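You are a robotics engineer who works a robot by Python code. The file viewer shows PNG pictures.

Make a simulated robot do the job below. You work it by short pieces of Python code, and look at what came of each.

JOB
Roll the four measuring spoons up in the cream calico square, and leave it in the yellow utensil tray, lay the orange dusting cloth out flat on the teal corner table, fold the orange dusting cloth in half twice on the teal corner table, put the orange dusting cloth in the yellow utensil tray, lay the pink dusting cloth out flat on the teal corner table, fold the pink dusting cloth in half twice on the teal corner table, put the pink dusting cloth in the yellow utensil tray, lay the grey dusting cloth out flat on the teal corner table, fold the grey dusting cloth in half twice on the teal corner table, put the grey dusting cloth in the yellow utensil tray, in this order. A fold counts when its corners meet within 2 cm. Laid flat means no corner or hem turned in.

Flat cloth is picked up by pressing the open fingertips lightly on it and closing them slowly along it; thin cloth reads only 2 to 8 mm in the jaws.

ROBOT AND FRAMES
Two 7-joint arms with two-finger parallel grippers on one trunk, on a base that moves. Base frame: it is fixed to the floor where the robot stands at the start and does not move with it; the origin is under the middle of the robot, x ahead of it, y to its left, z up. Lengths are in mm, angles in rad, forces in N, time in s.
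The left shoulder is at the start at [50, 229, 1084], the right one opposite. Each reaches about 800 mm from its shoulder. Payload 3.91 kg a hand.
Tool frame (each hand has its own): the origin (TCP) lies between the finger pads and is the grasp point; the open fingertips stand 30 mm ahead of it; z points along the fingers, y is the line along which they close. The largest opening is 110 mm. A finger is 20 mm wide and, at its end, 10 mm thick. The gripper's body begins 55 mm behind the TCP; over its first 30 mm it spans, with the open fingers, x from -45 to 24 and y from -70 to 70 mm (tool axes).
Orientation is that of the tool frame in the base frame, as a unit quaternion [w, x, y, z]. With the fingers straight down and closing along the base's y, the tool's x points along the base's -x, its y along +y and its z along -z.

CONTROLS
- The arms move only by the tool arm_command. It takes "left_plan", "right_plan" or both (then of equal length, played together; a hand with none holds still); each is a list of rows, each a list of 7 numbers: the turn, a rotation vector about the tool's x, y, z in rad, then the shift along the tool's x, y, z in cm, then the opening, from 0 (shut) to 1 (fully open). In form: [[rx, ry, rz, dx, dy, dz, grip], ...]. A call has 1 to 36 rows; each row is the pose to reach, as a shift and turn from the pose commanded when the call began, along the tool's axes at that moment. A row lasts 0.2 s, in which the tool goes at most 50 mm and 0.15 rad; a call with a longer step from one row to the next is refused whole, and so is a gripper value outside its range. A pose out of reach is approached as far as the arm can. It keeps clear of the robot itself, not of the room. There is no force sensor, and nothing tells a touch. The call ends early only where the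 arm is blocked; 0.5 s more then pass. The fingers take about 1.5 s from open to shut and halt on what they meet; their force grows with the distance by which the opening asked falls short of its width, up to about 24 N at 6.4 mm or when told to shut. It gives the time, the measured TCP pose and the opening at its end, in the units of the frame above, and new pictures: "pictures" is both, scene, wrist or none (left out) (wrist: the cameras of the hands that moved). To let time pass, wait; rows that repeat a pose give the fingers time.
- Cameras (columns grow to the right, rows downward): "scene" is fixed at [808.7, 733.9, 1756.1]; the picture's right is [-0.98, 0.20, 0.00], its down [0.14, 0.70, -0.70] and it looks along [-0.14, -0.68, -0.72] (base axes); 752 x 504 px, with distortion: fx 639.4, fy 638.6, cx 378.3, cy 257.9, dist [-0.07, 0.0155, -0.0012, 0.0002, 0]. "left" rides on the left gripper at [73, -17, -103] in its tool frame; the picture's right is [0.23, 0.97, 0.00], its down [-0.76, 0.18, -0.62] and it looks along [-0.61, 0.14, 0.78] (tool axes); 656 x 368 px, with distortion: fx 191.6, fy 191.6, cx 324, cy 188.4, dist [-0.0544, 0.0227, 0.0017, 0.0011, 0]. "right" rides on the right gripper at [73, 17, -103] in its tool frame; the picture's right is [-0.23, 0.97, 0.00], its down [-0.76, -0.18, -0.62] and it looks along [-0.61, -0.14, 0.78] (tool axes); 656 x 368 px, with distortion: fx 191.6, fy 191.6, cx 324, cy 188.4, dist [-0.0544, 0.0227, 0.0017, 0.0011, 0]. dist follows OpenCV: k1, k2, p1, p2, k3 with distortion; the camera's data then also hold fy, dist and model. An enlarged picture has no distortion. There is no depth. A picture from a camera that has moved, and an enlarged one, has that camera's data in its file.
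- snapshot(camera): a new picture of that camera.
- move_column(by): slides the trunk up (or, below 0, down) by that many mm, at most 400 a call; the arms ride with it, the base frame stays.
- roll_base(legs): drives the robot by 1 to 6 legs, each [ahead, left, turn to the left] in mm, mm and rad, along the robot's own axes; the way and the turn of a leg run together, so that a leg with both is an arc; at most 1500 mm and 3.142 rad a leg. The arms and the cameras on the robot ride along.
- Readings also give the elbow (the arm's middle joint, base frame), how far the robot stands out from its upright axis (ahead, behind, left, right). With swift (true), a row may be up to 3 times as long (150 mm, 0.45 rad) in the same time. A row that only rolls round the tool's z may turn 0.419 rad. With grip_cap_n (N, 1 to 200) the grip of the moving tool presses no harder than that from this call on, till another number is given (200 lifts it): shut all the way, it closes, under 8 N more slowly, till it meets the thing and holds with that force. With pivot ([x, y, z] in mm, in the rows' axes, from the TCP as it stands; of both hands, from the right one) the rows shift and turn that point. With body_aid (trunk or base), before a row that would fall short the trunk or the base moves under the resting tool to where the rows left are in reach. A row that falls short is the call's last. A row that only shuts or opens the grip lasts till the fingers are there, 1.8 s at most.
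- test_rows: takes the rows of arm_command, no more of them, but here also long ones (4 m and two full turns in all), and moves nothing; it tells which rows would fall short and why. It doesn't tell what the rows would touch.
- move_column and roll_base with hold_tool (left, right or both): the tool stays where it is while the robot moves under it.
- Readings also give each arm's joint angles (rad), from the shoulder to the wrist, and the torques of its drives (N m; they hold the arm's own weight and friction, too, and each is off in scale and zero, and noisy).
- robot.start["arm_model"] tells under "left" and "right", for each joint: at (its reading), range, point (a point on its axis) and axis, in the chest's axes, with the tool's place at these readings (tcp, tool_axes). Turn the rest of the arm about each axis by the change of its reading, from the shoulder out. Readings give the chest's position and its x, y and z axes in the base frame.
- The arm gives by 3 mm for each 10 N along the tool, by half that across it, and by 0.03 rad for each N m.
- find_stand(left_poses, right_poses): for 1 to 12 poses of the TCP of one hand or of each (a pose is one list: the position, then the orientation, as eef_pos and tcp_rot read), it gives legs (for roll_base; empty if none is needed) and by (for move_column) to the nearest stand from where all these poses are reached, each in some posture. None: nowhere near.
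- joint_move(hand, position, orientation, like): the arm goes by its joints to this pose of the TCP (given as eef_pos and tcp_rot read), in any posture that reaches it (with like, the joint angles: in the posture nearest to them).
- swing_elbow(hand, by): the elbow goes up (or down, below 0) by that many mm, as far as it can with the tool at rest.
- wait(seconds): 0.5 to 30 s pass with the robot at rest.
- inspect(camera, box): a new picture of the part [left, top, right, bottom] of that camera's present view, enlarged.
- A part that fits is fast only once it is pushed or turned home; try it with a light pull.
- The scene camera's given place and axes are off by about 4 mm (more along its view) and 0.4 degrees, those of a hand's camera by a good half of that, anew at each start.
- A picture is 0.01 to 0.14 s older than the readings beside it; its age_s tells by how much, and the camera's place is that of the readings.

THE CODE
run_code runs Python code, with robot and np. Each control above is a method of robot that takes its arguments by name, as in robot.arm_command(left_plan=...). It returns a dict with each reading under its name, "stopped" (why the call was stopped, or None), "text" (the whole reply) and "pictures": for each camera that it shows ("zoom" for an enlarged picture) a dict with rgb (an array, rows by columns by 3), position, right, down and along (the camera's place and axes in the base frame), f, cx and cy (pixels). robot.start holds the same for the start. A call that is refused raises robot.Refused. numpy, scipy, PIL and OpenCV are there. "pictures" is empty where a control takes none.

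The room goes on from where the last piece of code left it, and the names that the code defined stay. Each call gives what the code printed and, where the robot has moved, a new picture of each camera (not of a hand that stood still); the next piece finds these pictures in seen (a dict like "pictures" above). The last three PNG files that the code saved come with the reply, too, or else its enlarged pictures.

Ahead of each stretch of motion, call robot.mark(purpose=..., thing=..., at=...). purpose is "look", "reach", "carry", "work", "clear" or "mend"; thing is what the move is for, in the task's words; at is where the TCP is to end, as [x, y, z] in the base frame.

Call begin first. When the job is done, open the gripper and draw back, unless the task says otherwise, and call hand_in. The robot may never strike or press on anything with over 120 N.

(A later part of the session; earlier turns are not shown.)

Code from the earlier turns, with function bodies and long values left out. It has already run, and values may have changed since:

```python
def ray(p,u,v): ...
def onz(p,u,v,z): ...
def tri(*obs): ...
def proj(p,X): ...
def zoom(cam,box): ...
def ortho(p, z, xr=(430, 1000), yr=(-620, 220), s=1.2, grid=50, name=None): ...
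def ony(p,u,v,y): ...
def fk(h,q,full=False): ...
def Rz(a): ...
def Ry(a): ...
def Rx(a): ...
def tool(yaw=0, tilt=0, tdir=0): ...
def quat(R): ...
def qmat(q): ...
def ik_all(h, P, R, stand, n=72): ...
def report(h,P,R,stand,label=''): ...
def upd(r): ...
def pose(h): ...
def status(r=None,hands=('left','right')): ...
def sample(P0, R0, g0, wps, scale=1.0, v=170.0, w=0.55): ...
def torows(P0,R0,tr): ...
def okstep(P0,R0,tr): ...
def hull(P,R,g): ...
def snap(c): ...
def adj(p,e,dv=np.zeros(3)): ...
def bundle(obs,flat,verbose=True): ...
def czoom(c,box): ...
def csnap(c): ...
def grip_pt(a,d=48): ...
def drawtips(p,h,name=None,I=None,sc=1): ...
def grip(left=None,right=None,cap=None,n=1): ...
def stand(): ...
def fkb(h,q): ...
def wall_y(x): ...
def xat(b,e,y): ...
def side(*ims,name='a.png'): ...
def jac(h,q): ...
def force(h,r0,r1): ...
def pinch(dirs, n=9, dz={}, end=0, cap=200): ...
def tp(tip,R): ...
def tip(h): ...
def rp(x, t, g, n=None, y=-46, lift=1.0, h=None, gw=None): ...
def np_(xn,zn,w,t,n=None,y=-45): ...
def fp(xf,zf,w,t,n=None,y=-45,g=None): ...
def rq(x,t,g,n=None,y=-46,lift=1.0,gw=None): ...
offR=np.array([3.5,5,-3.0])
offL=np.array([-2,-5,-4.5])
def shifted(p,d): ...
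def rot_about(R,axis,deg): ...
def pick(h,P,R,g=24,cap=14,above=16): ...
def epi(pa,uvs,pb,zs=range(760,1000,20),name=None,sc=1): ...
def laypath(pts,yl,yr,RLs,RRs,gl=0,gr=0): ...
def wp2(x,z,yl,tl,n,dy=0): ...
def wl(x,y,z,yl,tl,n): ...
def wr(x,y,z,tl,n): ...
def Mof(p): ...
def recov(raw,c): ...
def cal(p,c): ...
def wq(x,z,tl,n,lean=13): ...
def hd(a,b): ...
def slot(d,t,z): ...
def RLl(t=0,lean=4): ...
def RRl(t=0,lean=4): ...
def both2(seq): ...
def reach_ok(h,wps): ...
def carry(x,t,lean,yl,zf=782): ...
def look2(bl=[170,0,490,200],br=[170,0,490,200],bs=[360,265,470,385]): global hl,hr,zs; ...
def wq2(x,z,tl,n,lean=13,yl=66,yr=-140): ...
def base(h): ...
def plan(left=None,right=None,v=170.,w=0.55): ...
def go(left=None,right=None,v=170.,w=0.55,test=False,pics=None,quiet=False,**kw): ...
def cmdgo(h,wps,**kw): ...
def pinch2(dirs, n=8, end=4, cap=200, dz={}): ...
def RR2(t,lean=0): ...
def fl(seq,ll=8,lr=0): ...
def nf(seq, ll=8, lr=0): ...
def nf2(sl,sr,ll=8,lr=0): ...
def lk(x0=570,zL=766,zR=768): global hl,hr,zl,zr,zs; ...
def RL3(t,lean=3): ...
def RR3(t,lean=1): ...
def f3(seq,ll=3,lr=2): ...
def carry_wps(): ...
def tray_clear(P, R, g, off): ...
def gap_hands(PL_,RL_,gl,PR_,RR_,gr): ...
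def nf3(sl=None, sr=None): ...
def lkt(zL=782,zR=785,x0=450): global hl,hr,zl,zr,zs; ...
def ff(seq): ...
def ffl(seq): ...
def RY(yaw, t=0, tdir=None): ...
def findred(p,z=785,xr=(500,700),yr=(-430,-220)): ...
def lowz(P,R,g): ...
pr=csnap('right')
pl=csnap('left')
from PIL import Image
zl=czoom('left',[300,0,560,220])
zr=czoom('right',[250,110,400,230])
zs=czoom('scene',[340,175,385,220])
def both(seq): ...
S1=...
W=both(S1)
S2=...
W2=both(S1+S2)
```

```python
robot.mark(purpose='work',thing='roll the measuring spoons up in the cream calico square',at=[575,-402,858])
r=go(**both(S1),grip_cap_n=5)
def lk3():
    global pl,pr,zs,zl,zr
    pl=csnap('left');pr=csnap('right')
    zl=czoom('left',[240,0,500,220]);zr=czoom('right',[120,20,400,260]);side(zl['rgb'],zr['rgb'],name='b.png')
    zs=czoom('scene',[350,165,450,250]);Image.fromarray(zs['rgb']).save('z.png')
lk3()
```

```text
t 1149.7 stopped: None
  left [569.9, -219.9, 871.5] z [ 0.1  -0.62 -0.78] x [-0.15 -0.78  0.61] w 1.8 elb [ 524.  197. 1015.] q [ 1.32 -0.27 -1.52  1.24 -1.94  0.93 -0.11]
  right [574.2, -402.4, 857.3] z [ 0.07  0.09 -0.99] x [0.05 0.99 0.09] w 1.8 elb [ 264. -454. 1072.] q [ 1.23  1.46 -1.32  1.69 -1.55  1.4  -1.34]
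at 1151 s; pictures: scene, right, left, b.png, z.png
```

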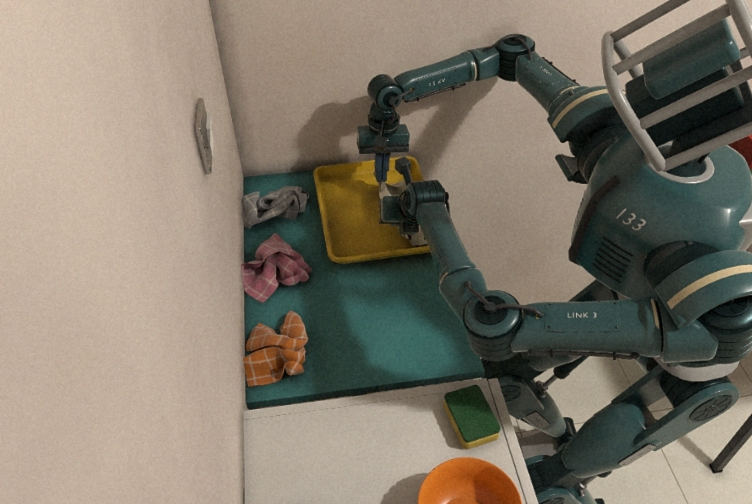

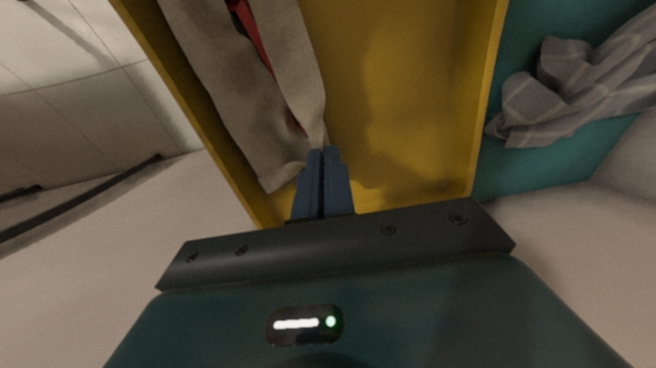

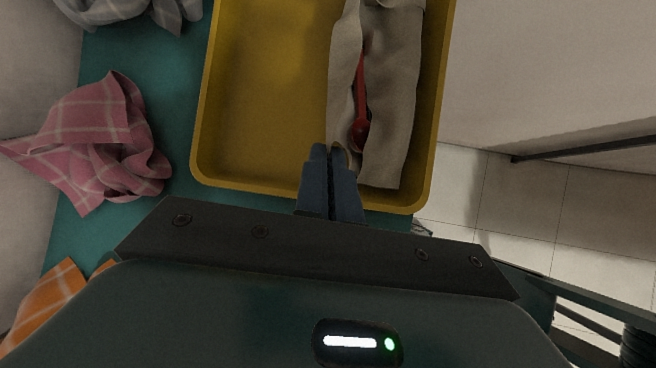

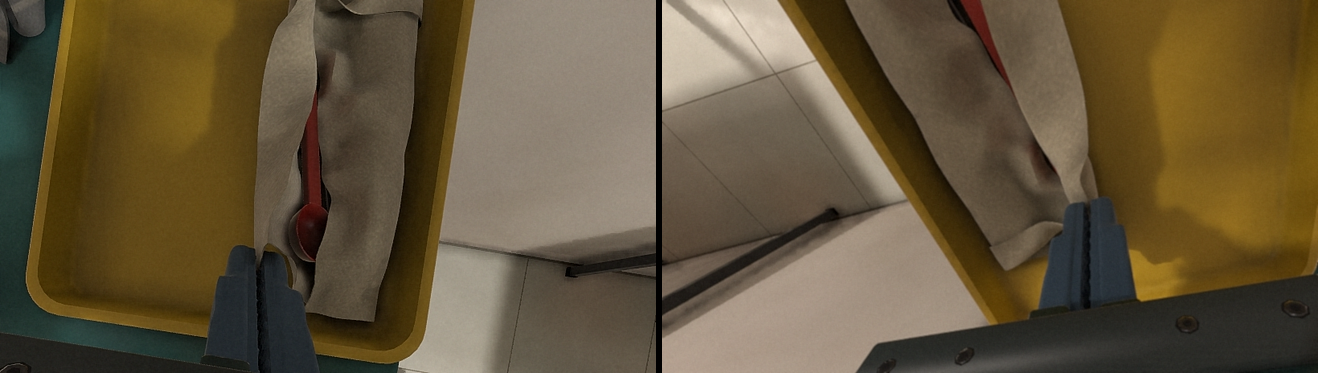

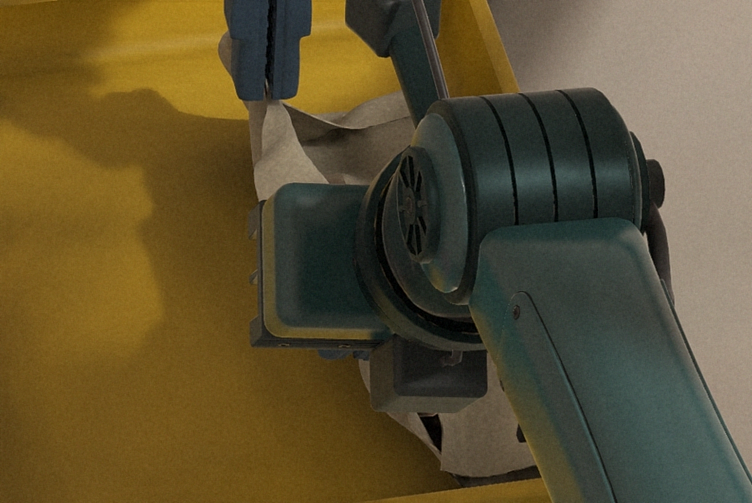

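```python
a=ortho(shifted(pl,offR-offL),783,(460,640),(-460,-190),3,grid=10)
b=ortho(pr,783,(460,640),(-460,-190),3,grid=10)
side(a,b,name='a.png')
zl=czoom('left',[300,0,450,200]);Image.fromarray(zl['rgb']).resize((984,560),Image.LANCZOS).save('l.png')
zl2=czoom('left',[320,90,420,190]);Image.fromarray(zl2['rgb']).resize((984,560),Image.LANCZOS).save('l2.png')
```

```text
at 1155 s; pictures: a.png, l.png, l2.png
```

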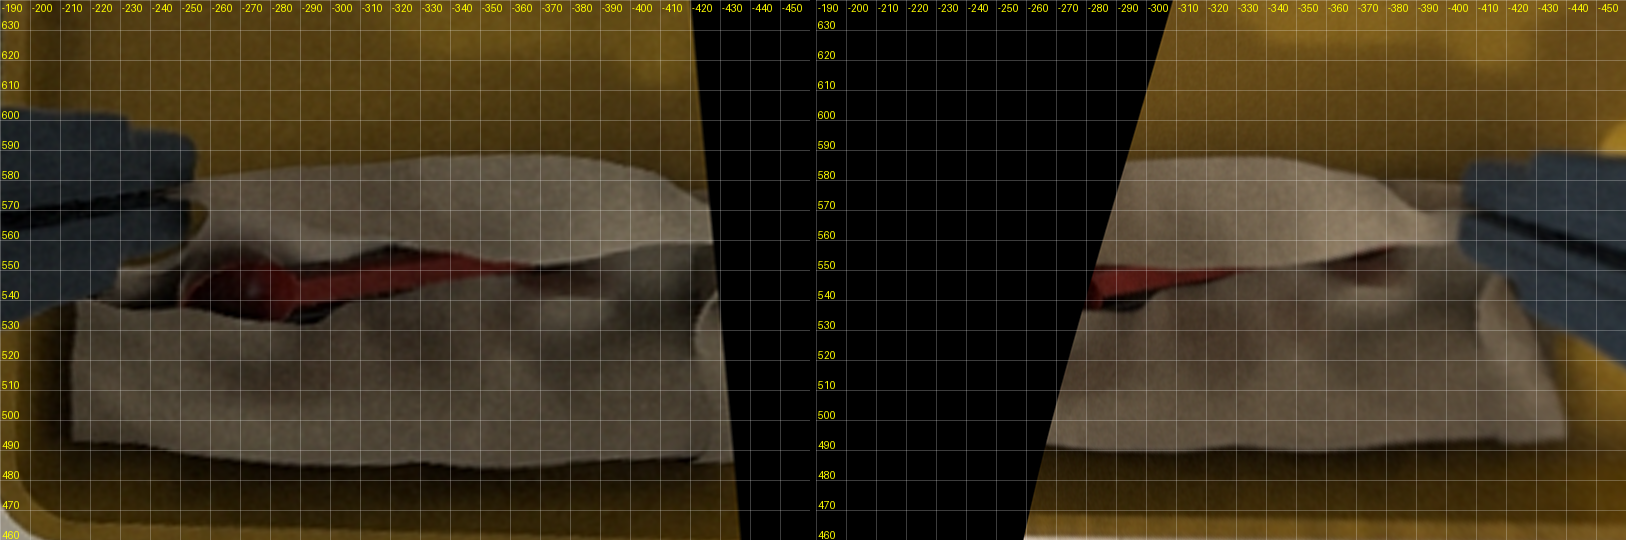

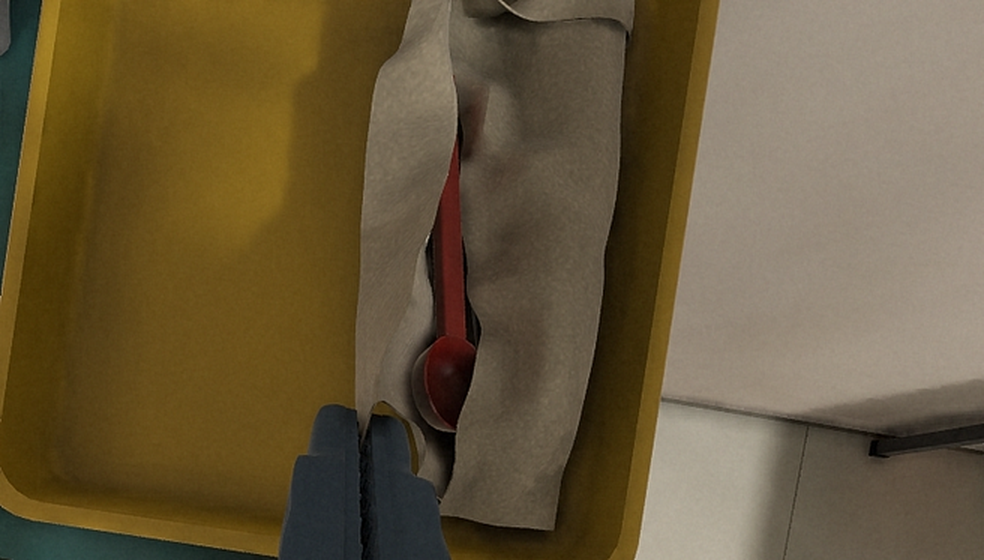

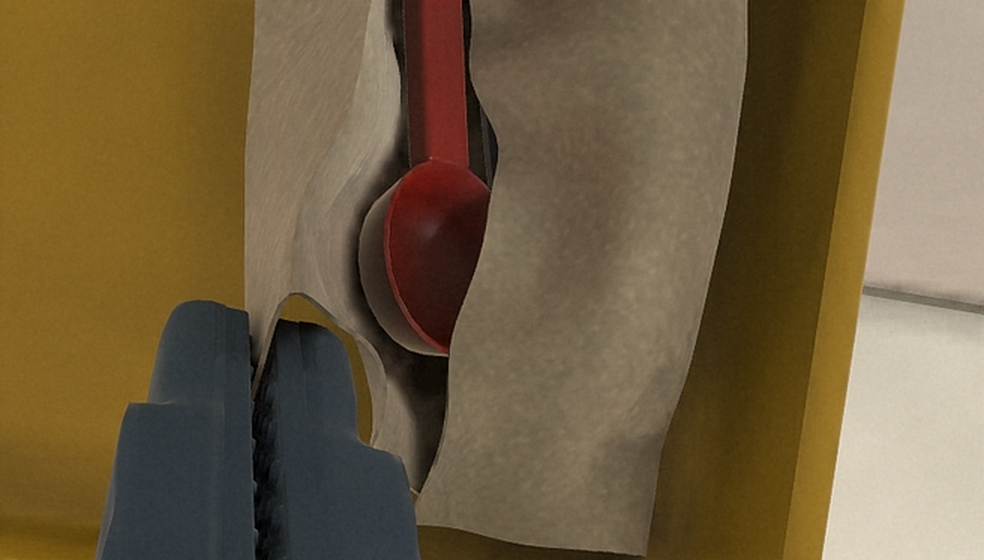

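```python
S=[((562,-227,864),12,39,(560,-402,834),10,6,5)]
r=go(**both(S),grip_cap_n=5)
pl=csnap('left');pr=csnap('right')
a=ortho(shifted(pl,offR-offL),785,(460,640),(-460,-190),3,grid=10)
b=ortho(pr,785,(460,640),(-460,-190),3,grid=10)
side(a,b,name='a.png')
zl=czoom('left',[290,0,440,200]);Image.fromarray(zl['rgb']).resize((984,560),Image.LANCZOS).save('l.png')
zs=czoom('scene',[365,165,455,255]);Image.fromarray(zs['rgb']).save('z.png')
```

```text
t 1159.3 stopped: None
  left [551.8, -217.4, 885.4] z [ 0.12 -0.64 -0.76] x [-0.18 -0.77  0.61] w 1.8 elb [ 528.  204. 1020.] q [ 1.35 -0.25 -1.53  1.35 -2.01  0.94 -0.01]
  right [553.8, -404.4, 863.5] z [ 0.18  0.1  -0.98] x [0.04 0.99 0.11] w 1.8 elb [ 223. -456. 1086.] q [ 1.2   1.6  -1.32  1.82 -1.52  1.25 -1.35]
at 1161 s; pictures: scene, right, left, a.png, l.png, z.png
```

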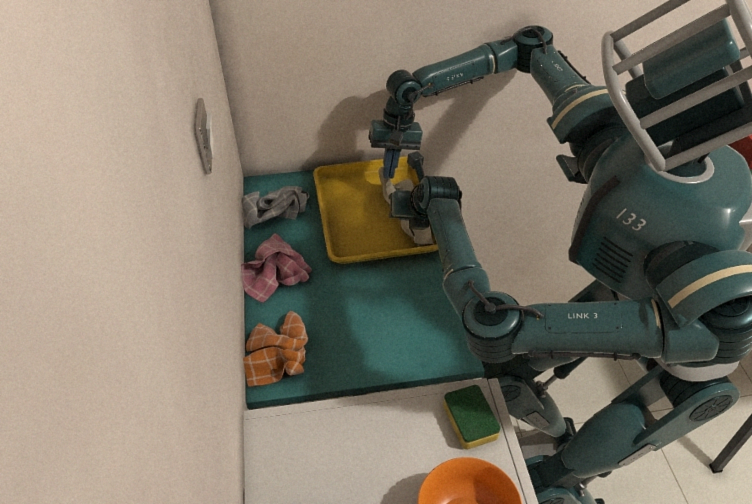

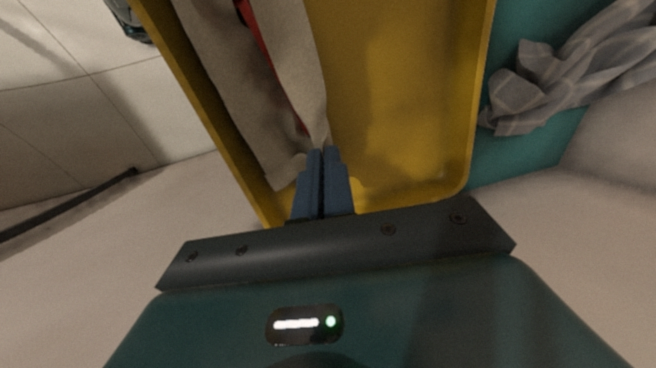

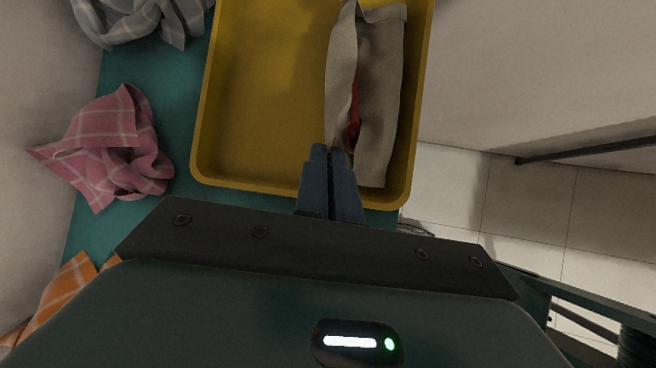

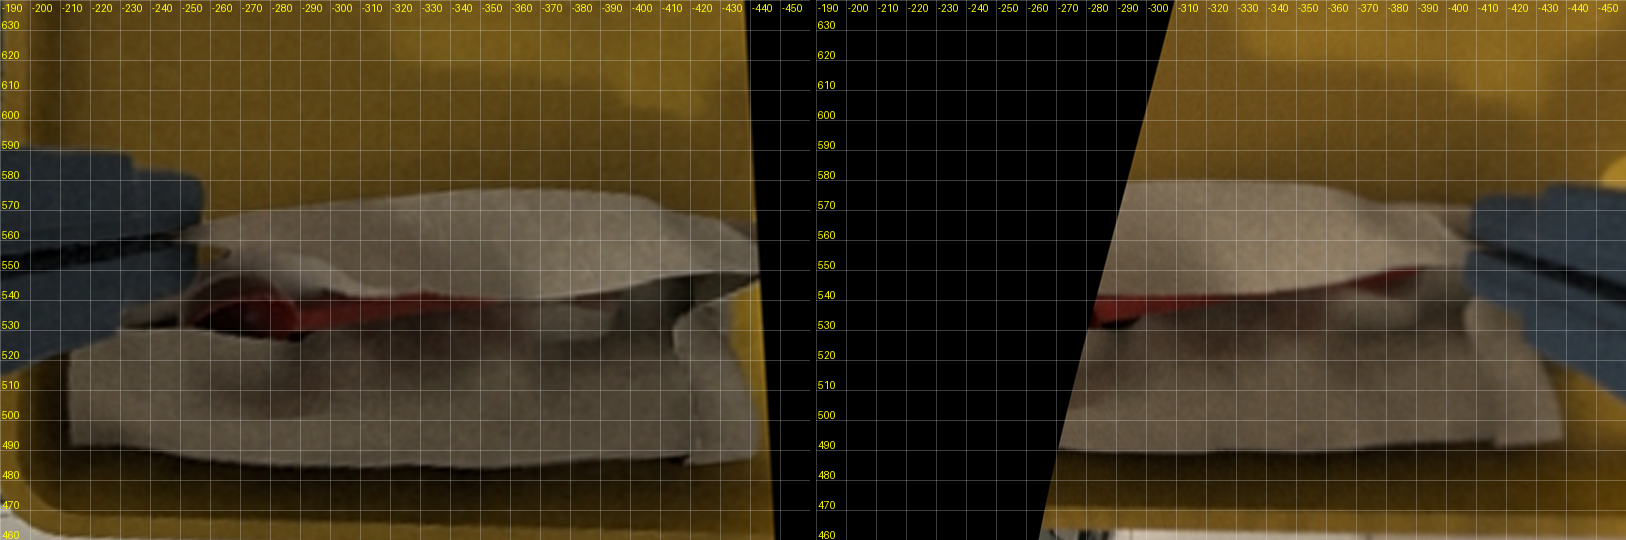

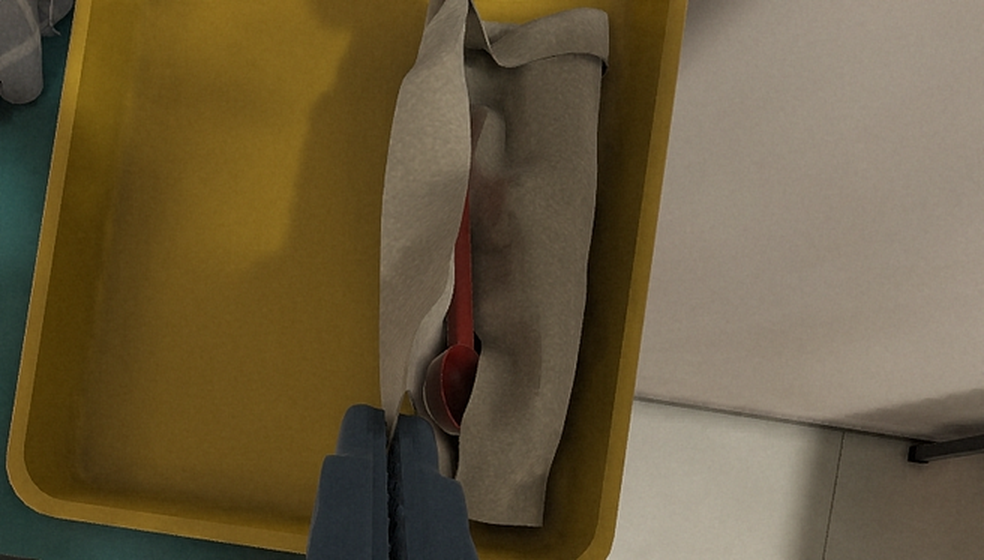

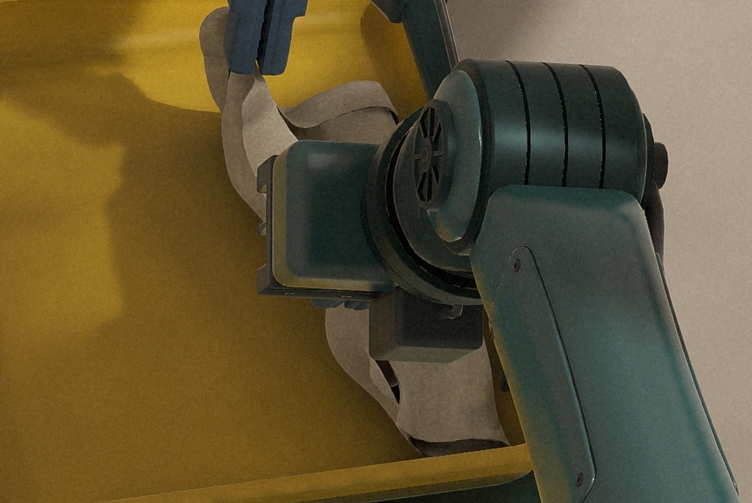

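```python
S=[((532,-226,860),20,40,(537,-403,830),20,8,4),((505,-226,843),27,41,(518,-403,819),28,9,4)]
W=both(S)
for h,off in(('left',offL),('right',offR)):
    for P,R,g,n in W[h]: print(h,P.round(),tray_clear(P,R,g,off+np.array([-12,0,0])))
if go(**W,test=True):
    r=go(**W,grip_cap_n=5)
    pl=csnap('left');pr=csnap('right')
    a=ortho(shifted(pl,offR-offL),792,(450,630),(-460,-190),3,grid=10)
    b=ortho(pr,792,(450,630),(-460,-190),3,grid=10)
    side(a,b,name='a.png')
    zl=czoom('left',[250,0,430,200]);zr=czoom('right',[190,0,400,220]);side(zl['rgb'],zr['rgb'],name='b.png')
    zs=czoom('scene',[365,165,455,255]);Image.fromarray(zs['rgb']).save('z.png')
```

```text
left [ 520. -216.  880.] (83.5, array([ 534., -223.,  854.]))
left [ 490. -216.  862.] (65.2, array([ 487., -192.,  862.]))
right [ 527. -407.  858.] (58.3, array([ 536., -417.,  828.]))
right [ 504. -407.  845.] (45.9, array([ 518., -417.,  816.]))
left rows 8 min tip z 831 body z 841 max x 616 y -245..-91
right rows 8 min tip z 813 body z 854 max x 608 y -472..-321
every row is in reach
t 1166.5 stopped: None
  left [489.1, -215.2, 861.6] z [ 0.3  -0.68 -0.67] x [-0.34 -0.74  0.59] w 1.8 elb [ 522.  199. 1004.] q [ 1.3  -0.27 -1.69  1.61 -2.51  1.    0.35]
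  right [503.1, -405.5, 845.2] z [ 0.47  0.13 -0.87] x [-0.02  0.99  0.14] w 1.8 elb [ 134. -440. 1122.] q [ 1.14  1.92 -1.52  2.06 -1.48  0.69 -1.52]
at 1168 s; pictures: scene, right, left, a.png, b.png, z.png
```

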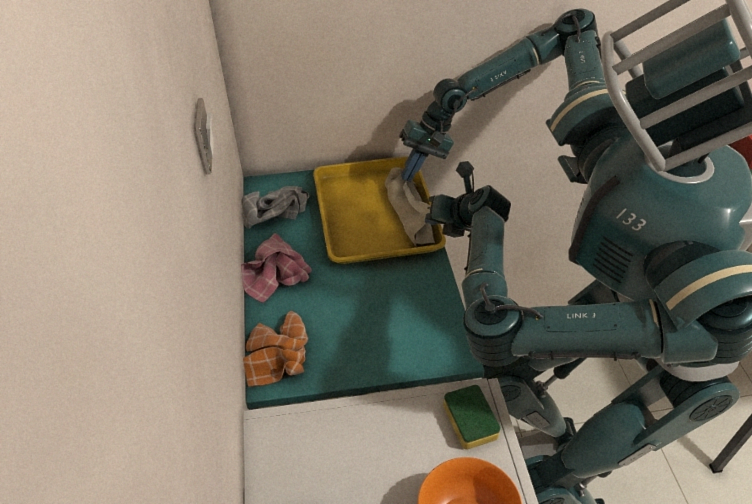

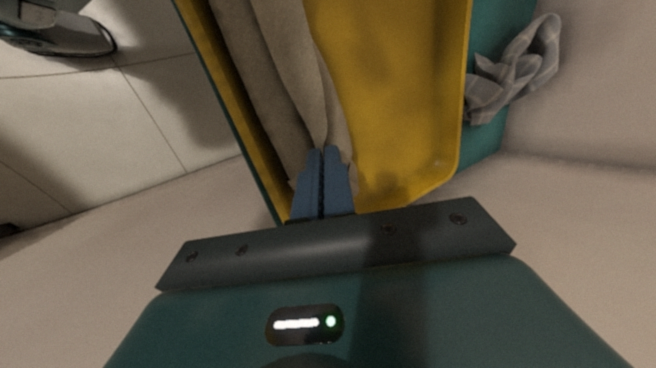

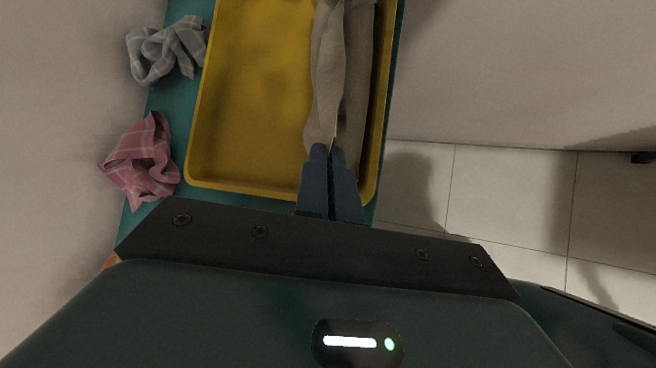

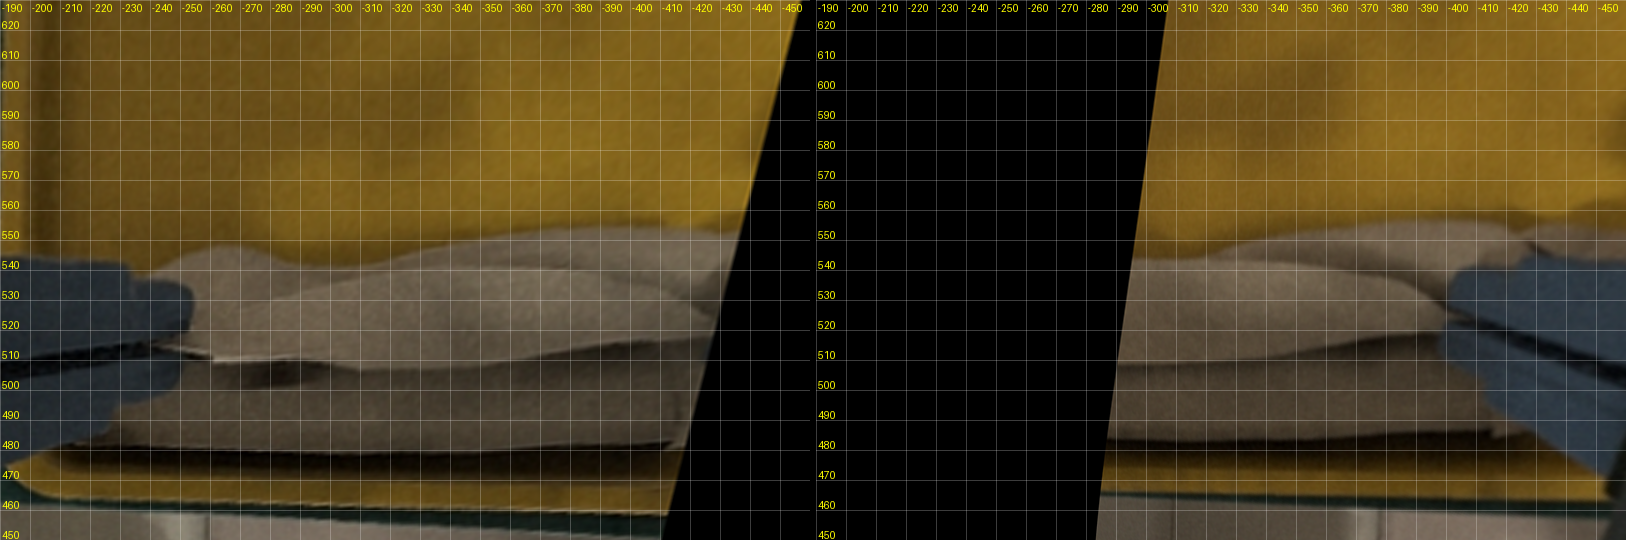

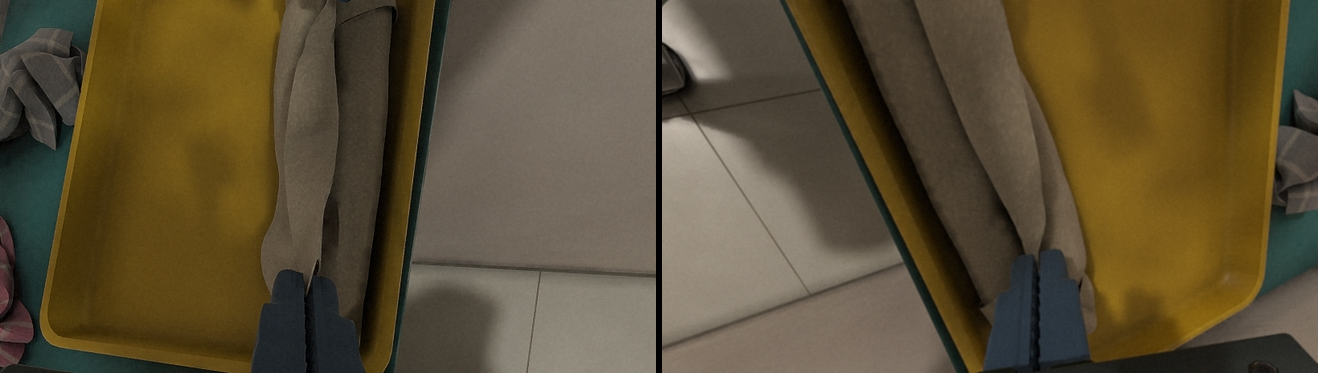

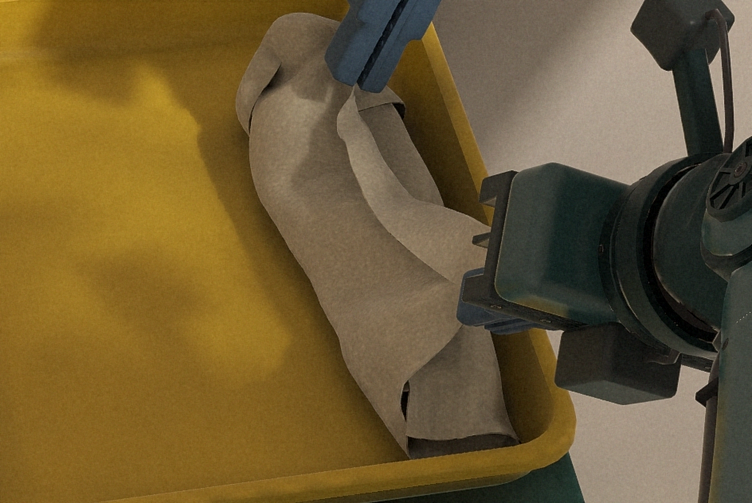

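```python
S=[((483,-224,857),32,42,(509,-404,821),32,10,6)]
W=both(S)
def lk4(z=795):
    global pl,pr,zs,zl,zr
    pl=csnap('left');pr=csnap('right')
    a=ortho(shifted(pl,offR-offL),z,(440,600),(-460,-190),3,grid=10)
    b=ortho(pr,z,(440,600),(-460,-190),3,grid=10)
    side(a,b,name='a.png')
    zl=czoom('left',[250,0,430,200]);zr=czoom('right',[190,0,400,220]);side(zl['rgb'],zr['rgb'],name='b.png')
    zs=czoom('scene',[365,160,455,255]);Image.fromarray(zs['rgb']).save('z.png')
if go(**W,test=True):
    r=go(**W,grip_cap_n=5)
    lk4()
```

```text
left rows 6 min tip z 833 body z 841 max x 548 y -244..-88
right rows 6 min tip z 813 body z 848 max x 539 y -475..-326
every row is in reach
t 1169.7 stopped: None
  left [466.1, -212.8, 874.3] z [ 0.35 -0.69 -0.64] x [-0.39 -0.72  0.57] w 1.8 elb [ 520.  193. 1007.] q [ 1.3  -0.29 -1.71  1.7  -2.62  1.09  0.42]
  right [492.3, -407.3, 846.0] z [ 0.53  0.15 -0.83] x [-0.03  0.99  0.15] w 1.8 elb [ 115. -434. 1123.] q [ 1.21  1.98 -1.62  2.08 -1.44  0.6  -1.62]
at 1171 s; pictures: scene, right, left, a.png, b.png, z.png
```

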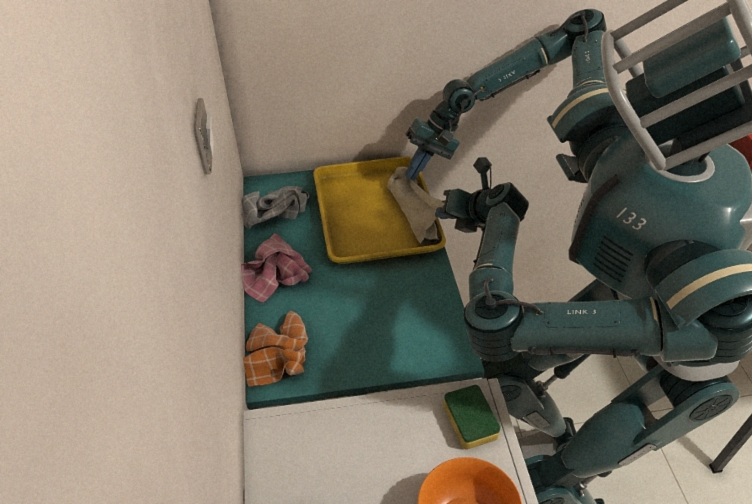

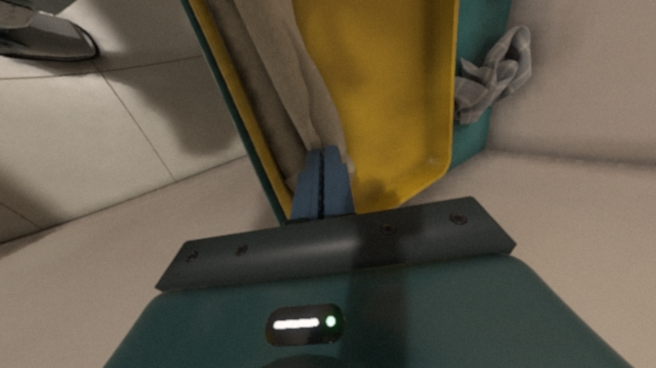

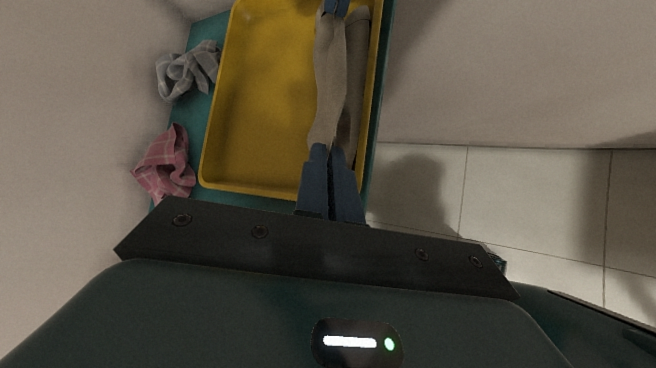

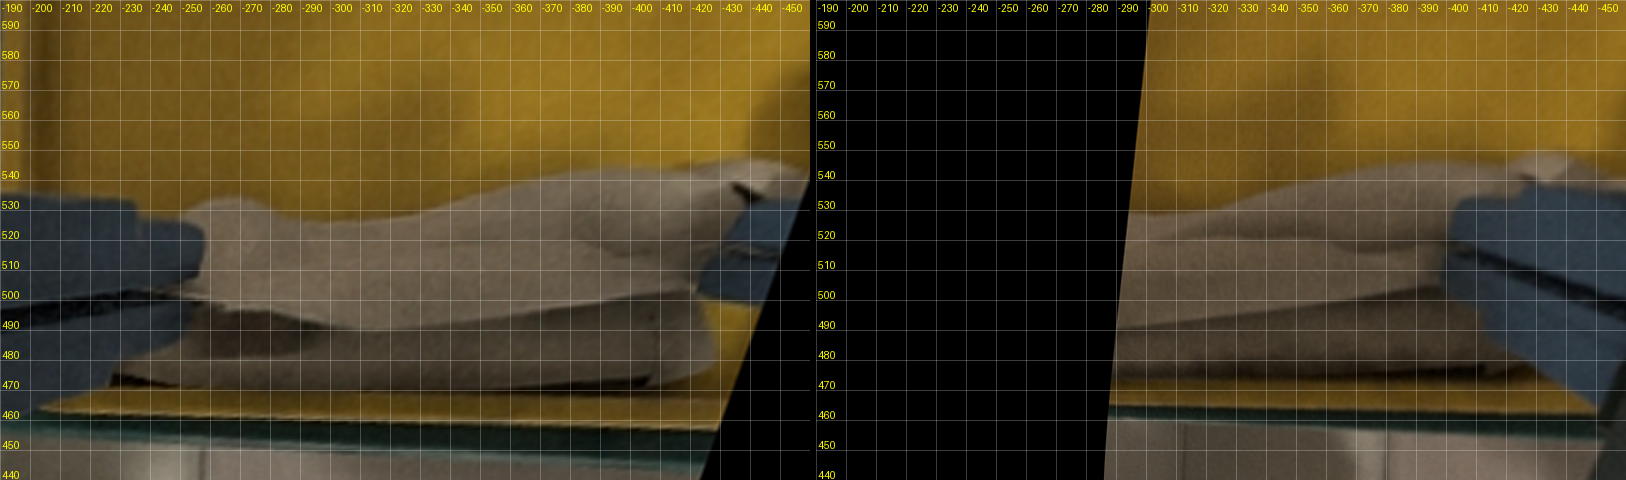

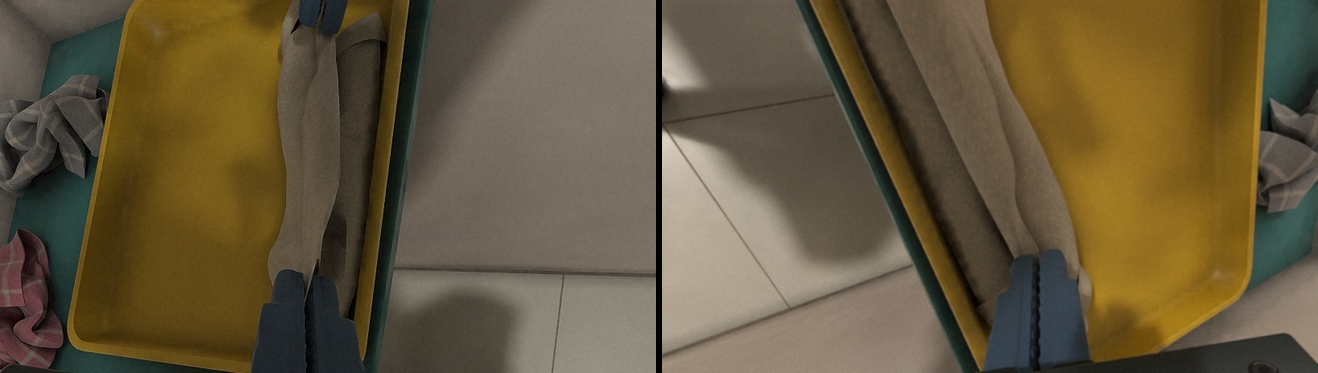

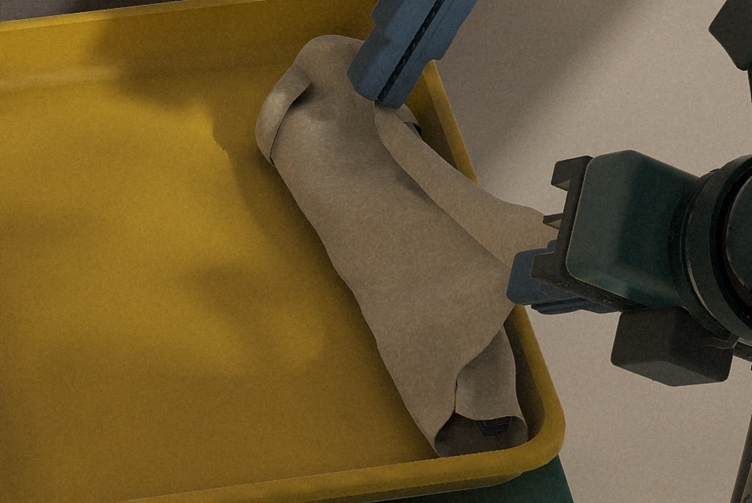

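```python
S=[((462,-224,836),36,42,(498,-404,815),35,11,4),((452,-224,812),38,42,(490,-404,807),38,12,5)]
W=both(S)
for h,off in(('left',offL),('right',offR)):
    for P,R,g,n in W[h]: print(h,P.round(),tray_clear(P,R,g,off+np.array([-12,0,0])))
P,R,g,n=W['left'][-1]
hh=hull(P,R,g); B=hh[1]; print(B[np.argsort(B[:,2])[:4]].round())
ok=go(**W,test=True)
```

```text
left [ 445. -213.  853.] (42.5, array([ 483., -222.,  839.]))
left [ 434. -213.  828.] (18.9, array([ 473., -222.,  816.]))
right [ 481. -409.  839.] (40.7, array([ 499., -418.,  811.]))
right [ 472. -409.  830.] (24.6, array([ 468., -423.,  822.]))
[[ 376. -139.  793.]
 [ 364. -119.  811.]
 [ 345. -189.  830.]
 [ 345.  -87.  837.]]
left rows 9 min tip z 799 body z 793 max x 520 y -242..-87
right rows 9 min tip z 799 body z 822 max x 522 y -479..-329
every row is in reach
at 1175 s; pictures: scene
```

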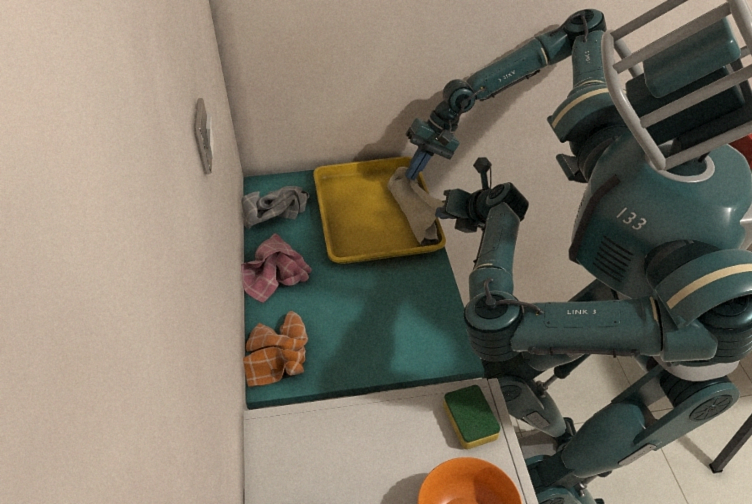

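```python
robot.mark(purpose='work',thing='roll the measuring spoons up in the cream calico square',at=[472,-409,830])
r=go(**W,grip_cap_n=5)
lk4()
zs2=czoom('scene',[405,220,450,255]);Image.fromarray(zs2['rgb']).save('z2.png')
```

```text
t 1177.2 stopped: None
  left [433.4, -212.6, 828.4] z [ 0.41 -0.7  -0.59] x [-0.46 -0.71  0.53] w 1.8 elb [504. 179. 979.] q [ 1.2  -0.34 -1.86  1.7  -2.86  1.14  0.53]
  right [470.9, -408.3, 830.1] z [ 0.61  0.17 -0.77] x [-0.07  0.98  0.16] w 1.8 elb [  91. -424. 1121.] q [ 1.27  2.06 -1.79  2.09 -1.29  0.44 -1.89]
at 1179 s; pictures: scene, right, left, b.png, z.png, z2.png
```

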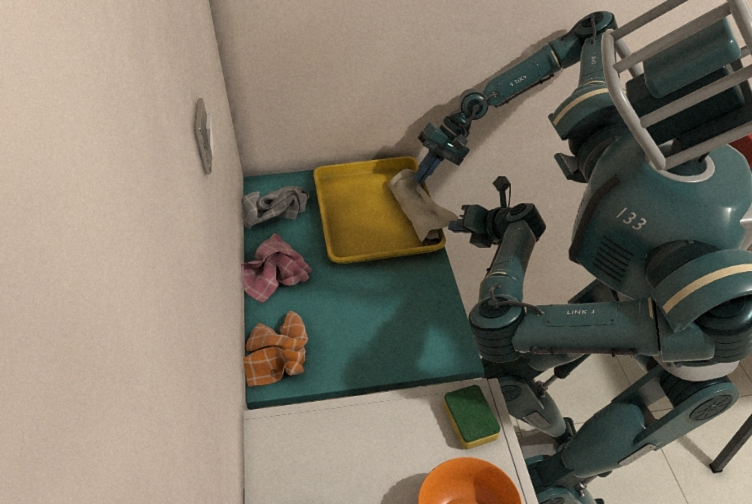

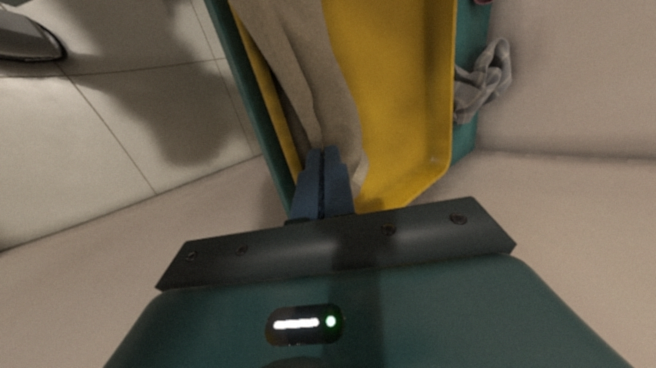

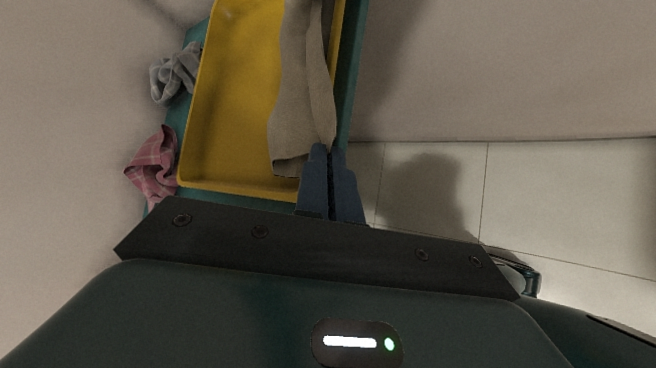

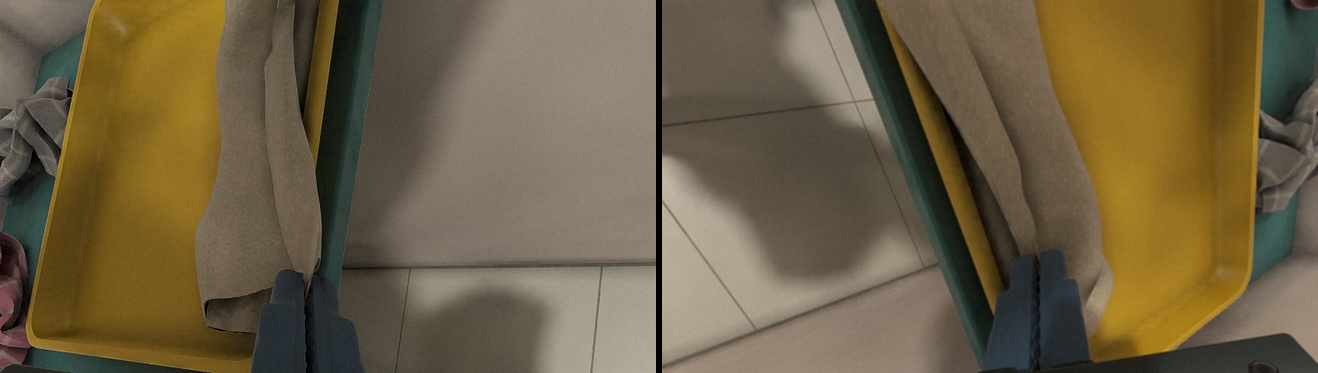

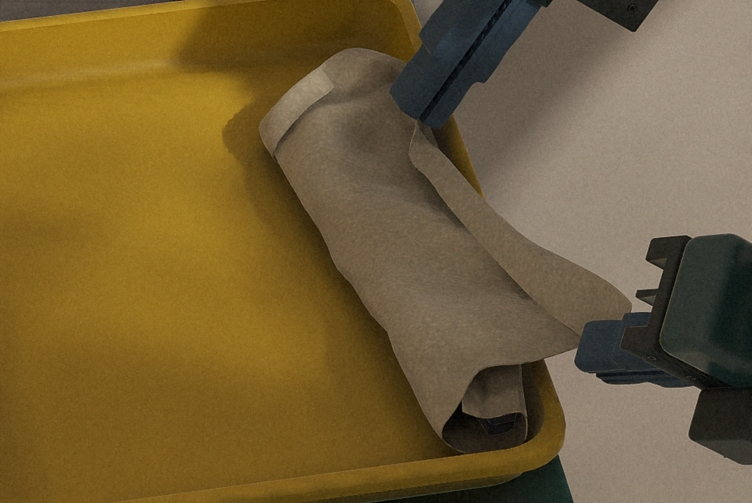

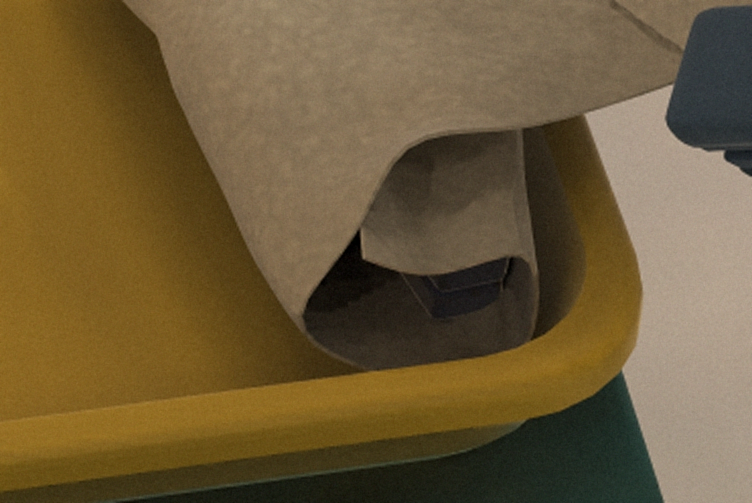

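```python
z1=czoom('left',[290,100,370,180]);z2=czoom('right',[250,40,350,170]);side(z1['rgb'],z2['rgb'],name='b.png')
z3=czoom('scene',[415,175,470,235]);Image.fromarray(z3['rgb']).resize((1128,754),Image.LANCZOS).save('z.png')
a=ortho(shifted(pl,offR-offL),803,(420,580),(-460,-190),3,grid=10)
b=ortho(pr,803,(420,580),(-460,-190),3,grid=10)
side(a,b,name='a.png')
```

```text
at 1182 s; pictures: b.png, z.png, a.png
```

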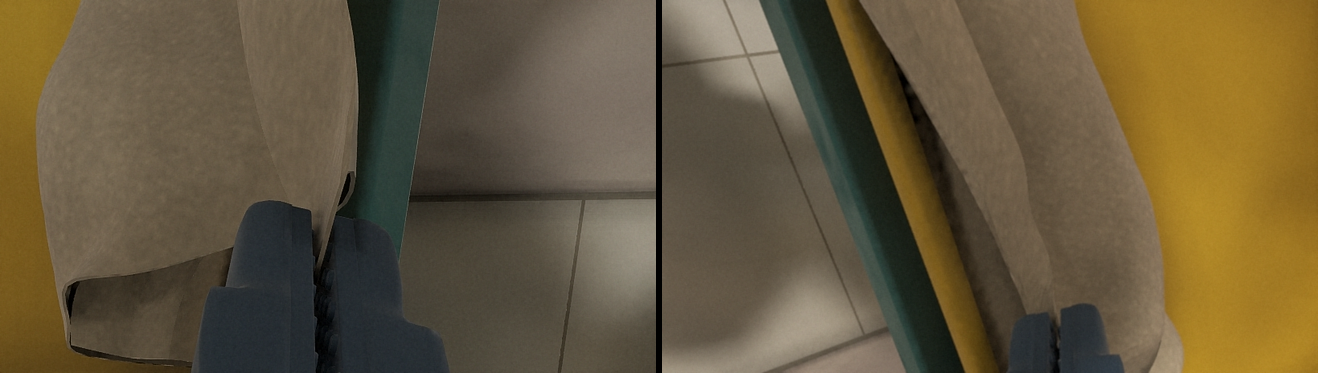

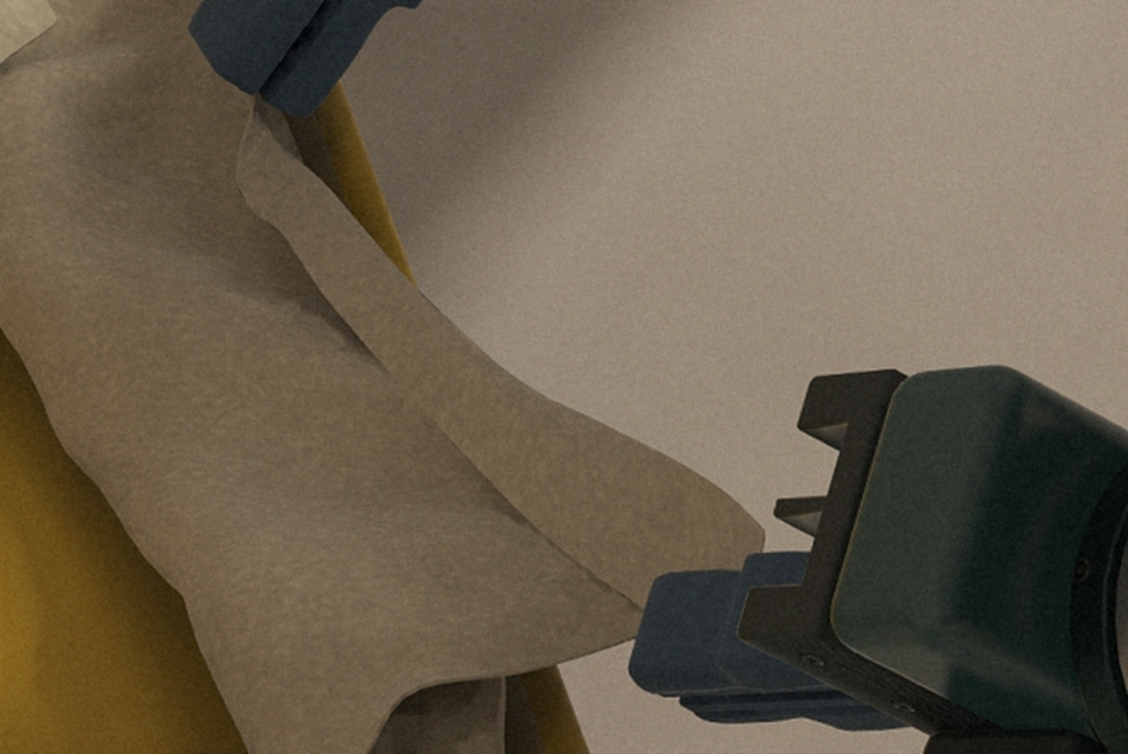

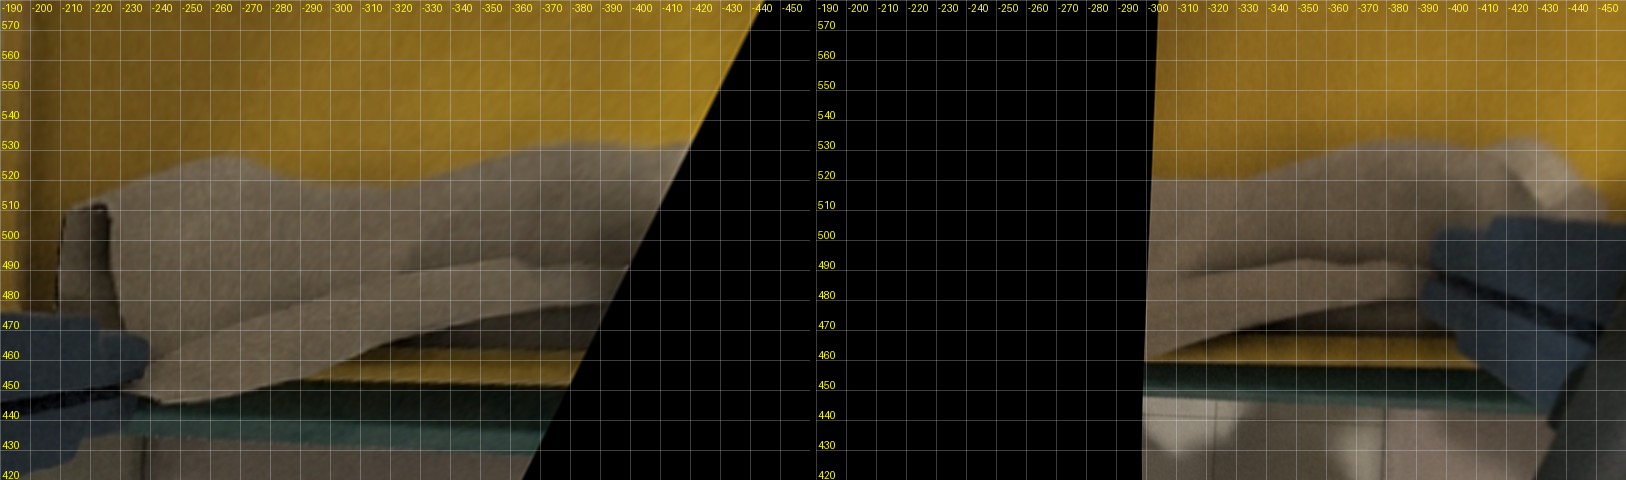

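```python
S=[((474,-222,808),38,42,(495,-404,805),38,12,8)]
W=both(S)
for h,off in(('left',offL),('right',offR)):
    for P,R,g,n in W[h]: print(h,P.round(),tray_clear(P,R,g,off+np.array([-12,0,0])))
r=go(**W,grip_cap_n=5)
lk4(800)
zs2=czoom('scene',[405,220,450,255]);Image.fromarray(zs2['rgb']).save('z2.png')
```

```text
left [ 456. -211.  824.] (2.6, array([ 479., -219.,  800.]))
right [ 477. -409.  828.] (24.2, array([ 473., -423.,  820.]))
t 1183.8 stopped: None
  left [454.9, -210.4, 824.4] z [ 0.41 -0.7  -0.59] x [-0.46 -0.71  0.53] w 1.8 elb [509. 189. 981.] q [ 1.22 -0.31 -1.85  1.67 -2.85  1.08  0.5 ]
  right [475.7, -408.3, 827.3] z [ 0.61  0.17 -0.77] x [-0.07  0.98  0.16] w 1.8 elb [  97. -427. 1120.] q [ 1.26  2.04 -1.79  2.08 -1.3   0.43 -1.87]
at 1184 s; pictures: scene, right, left, b.png, z.png, z2.png
```

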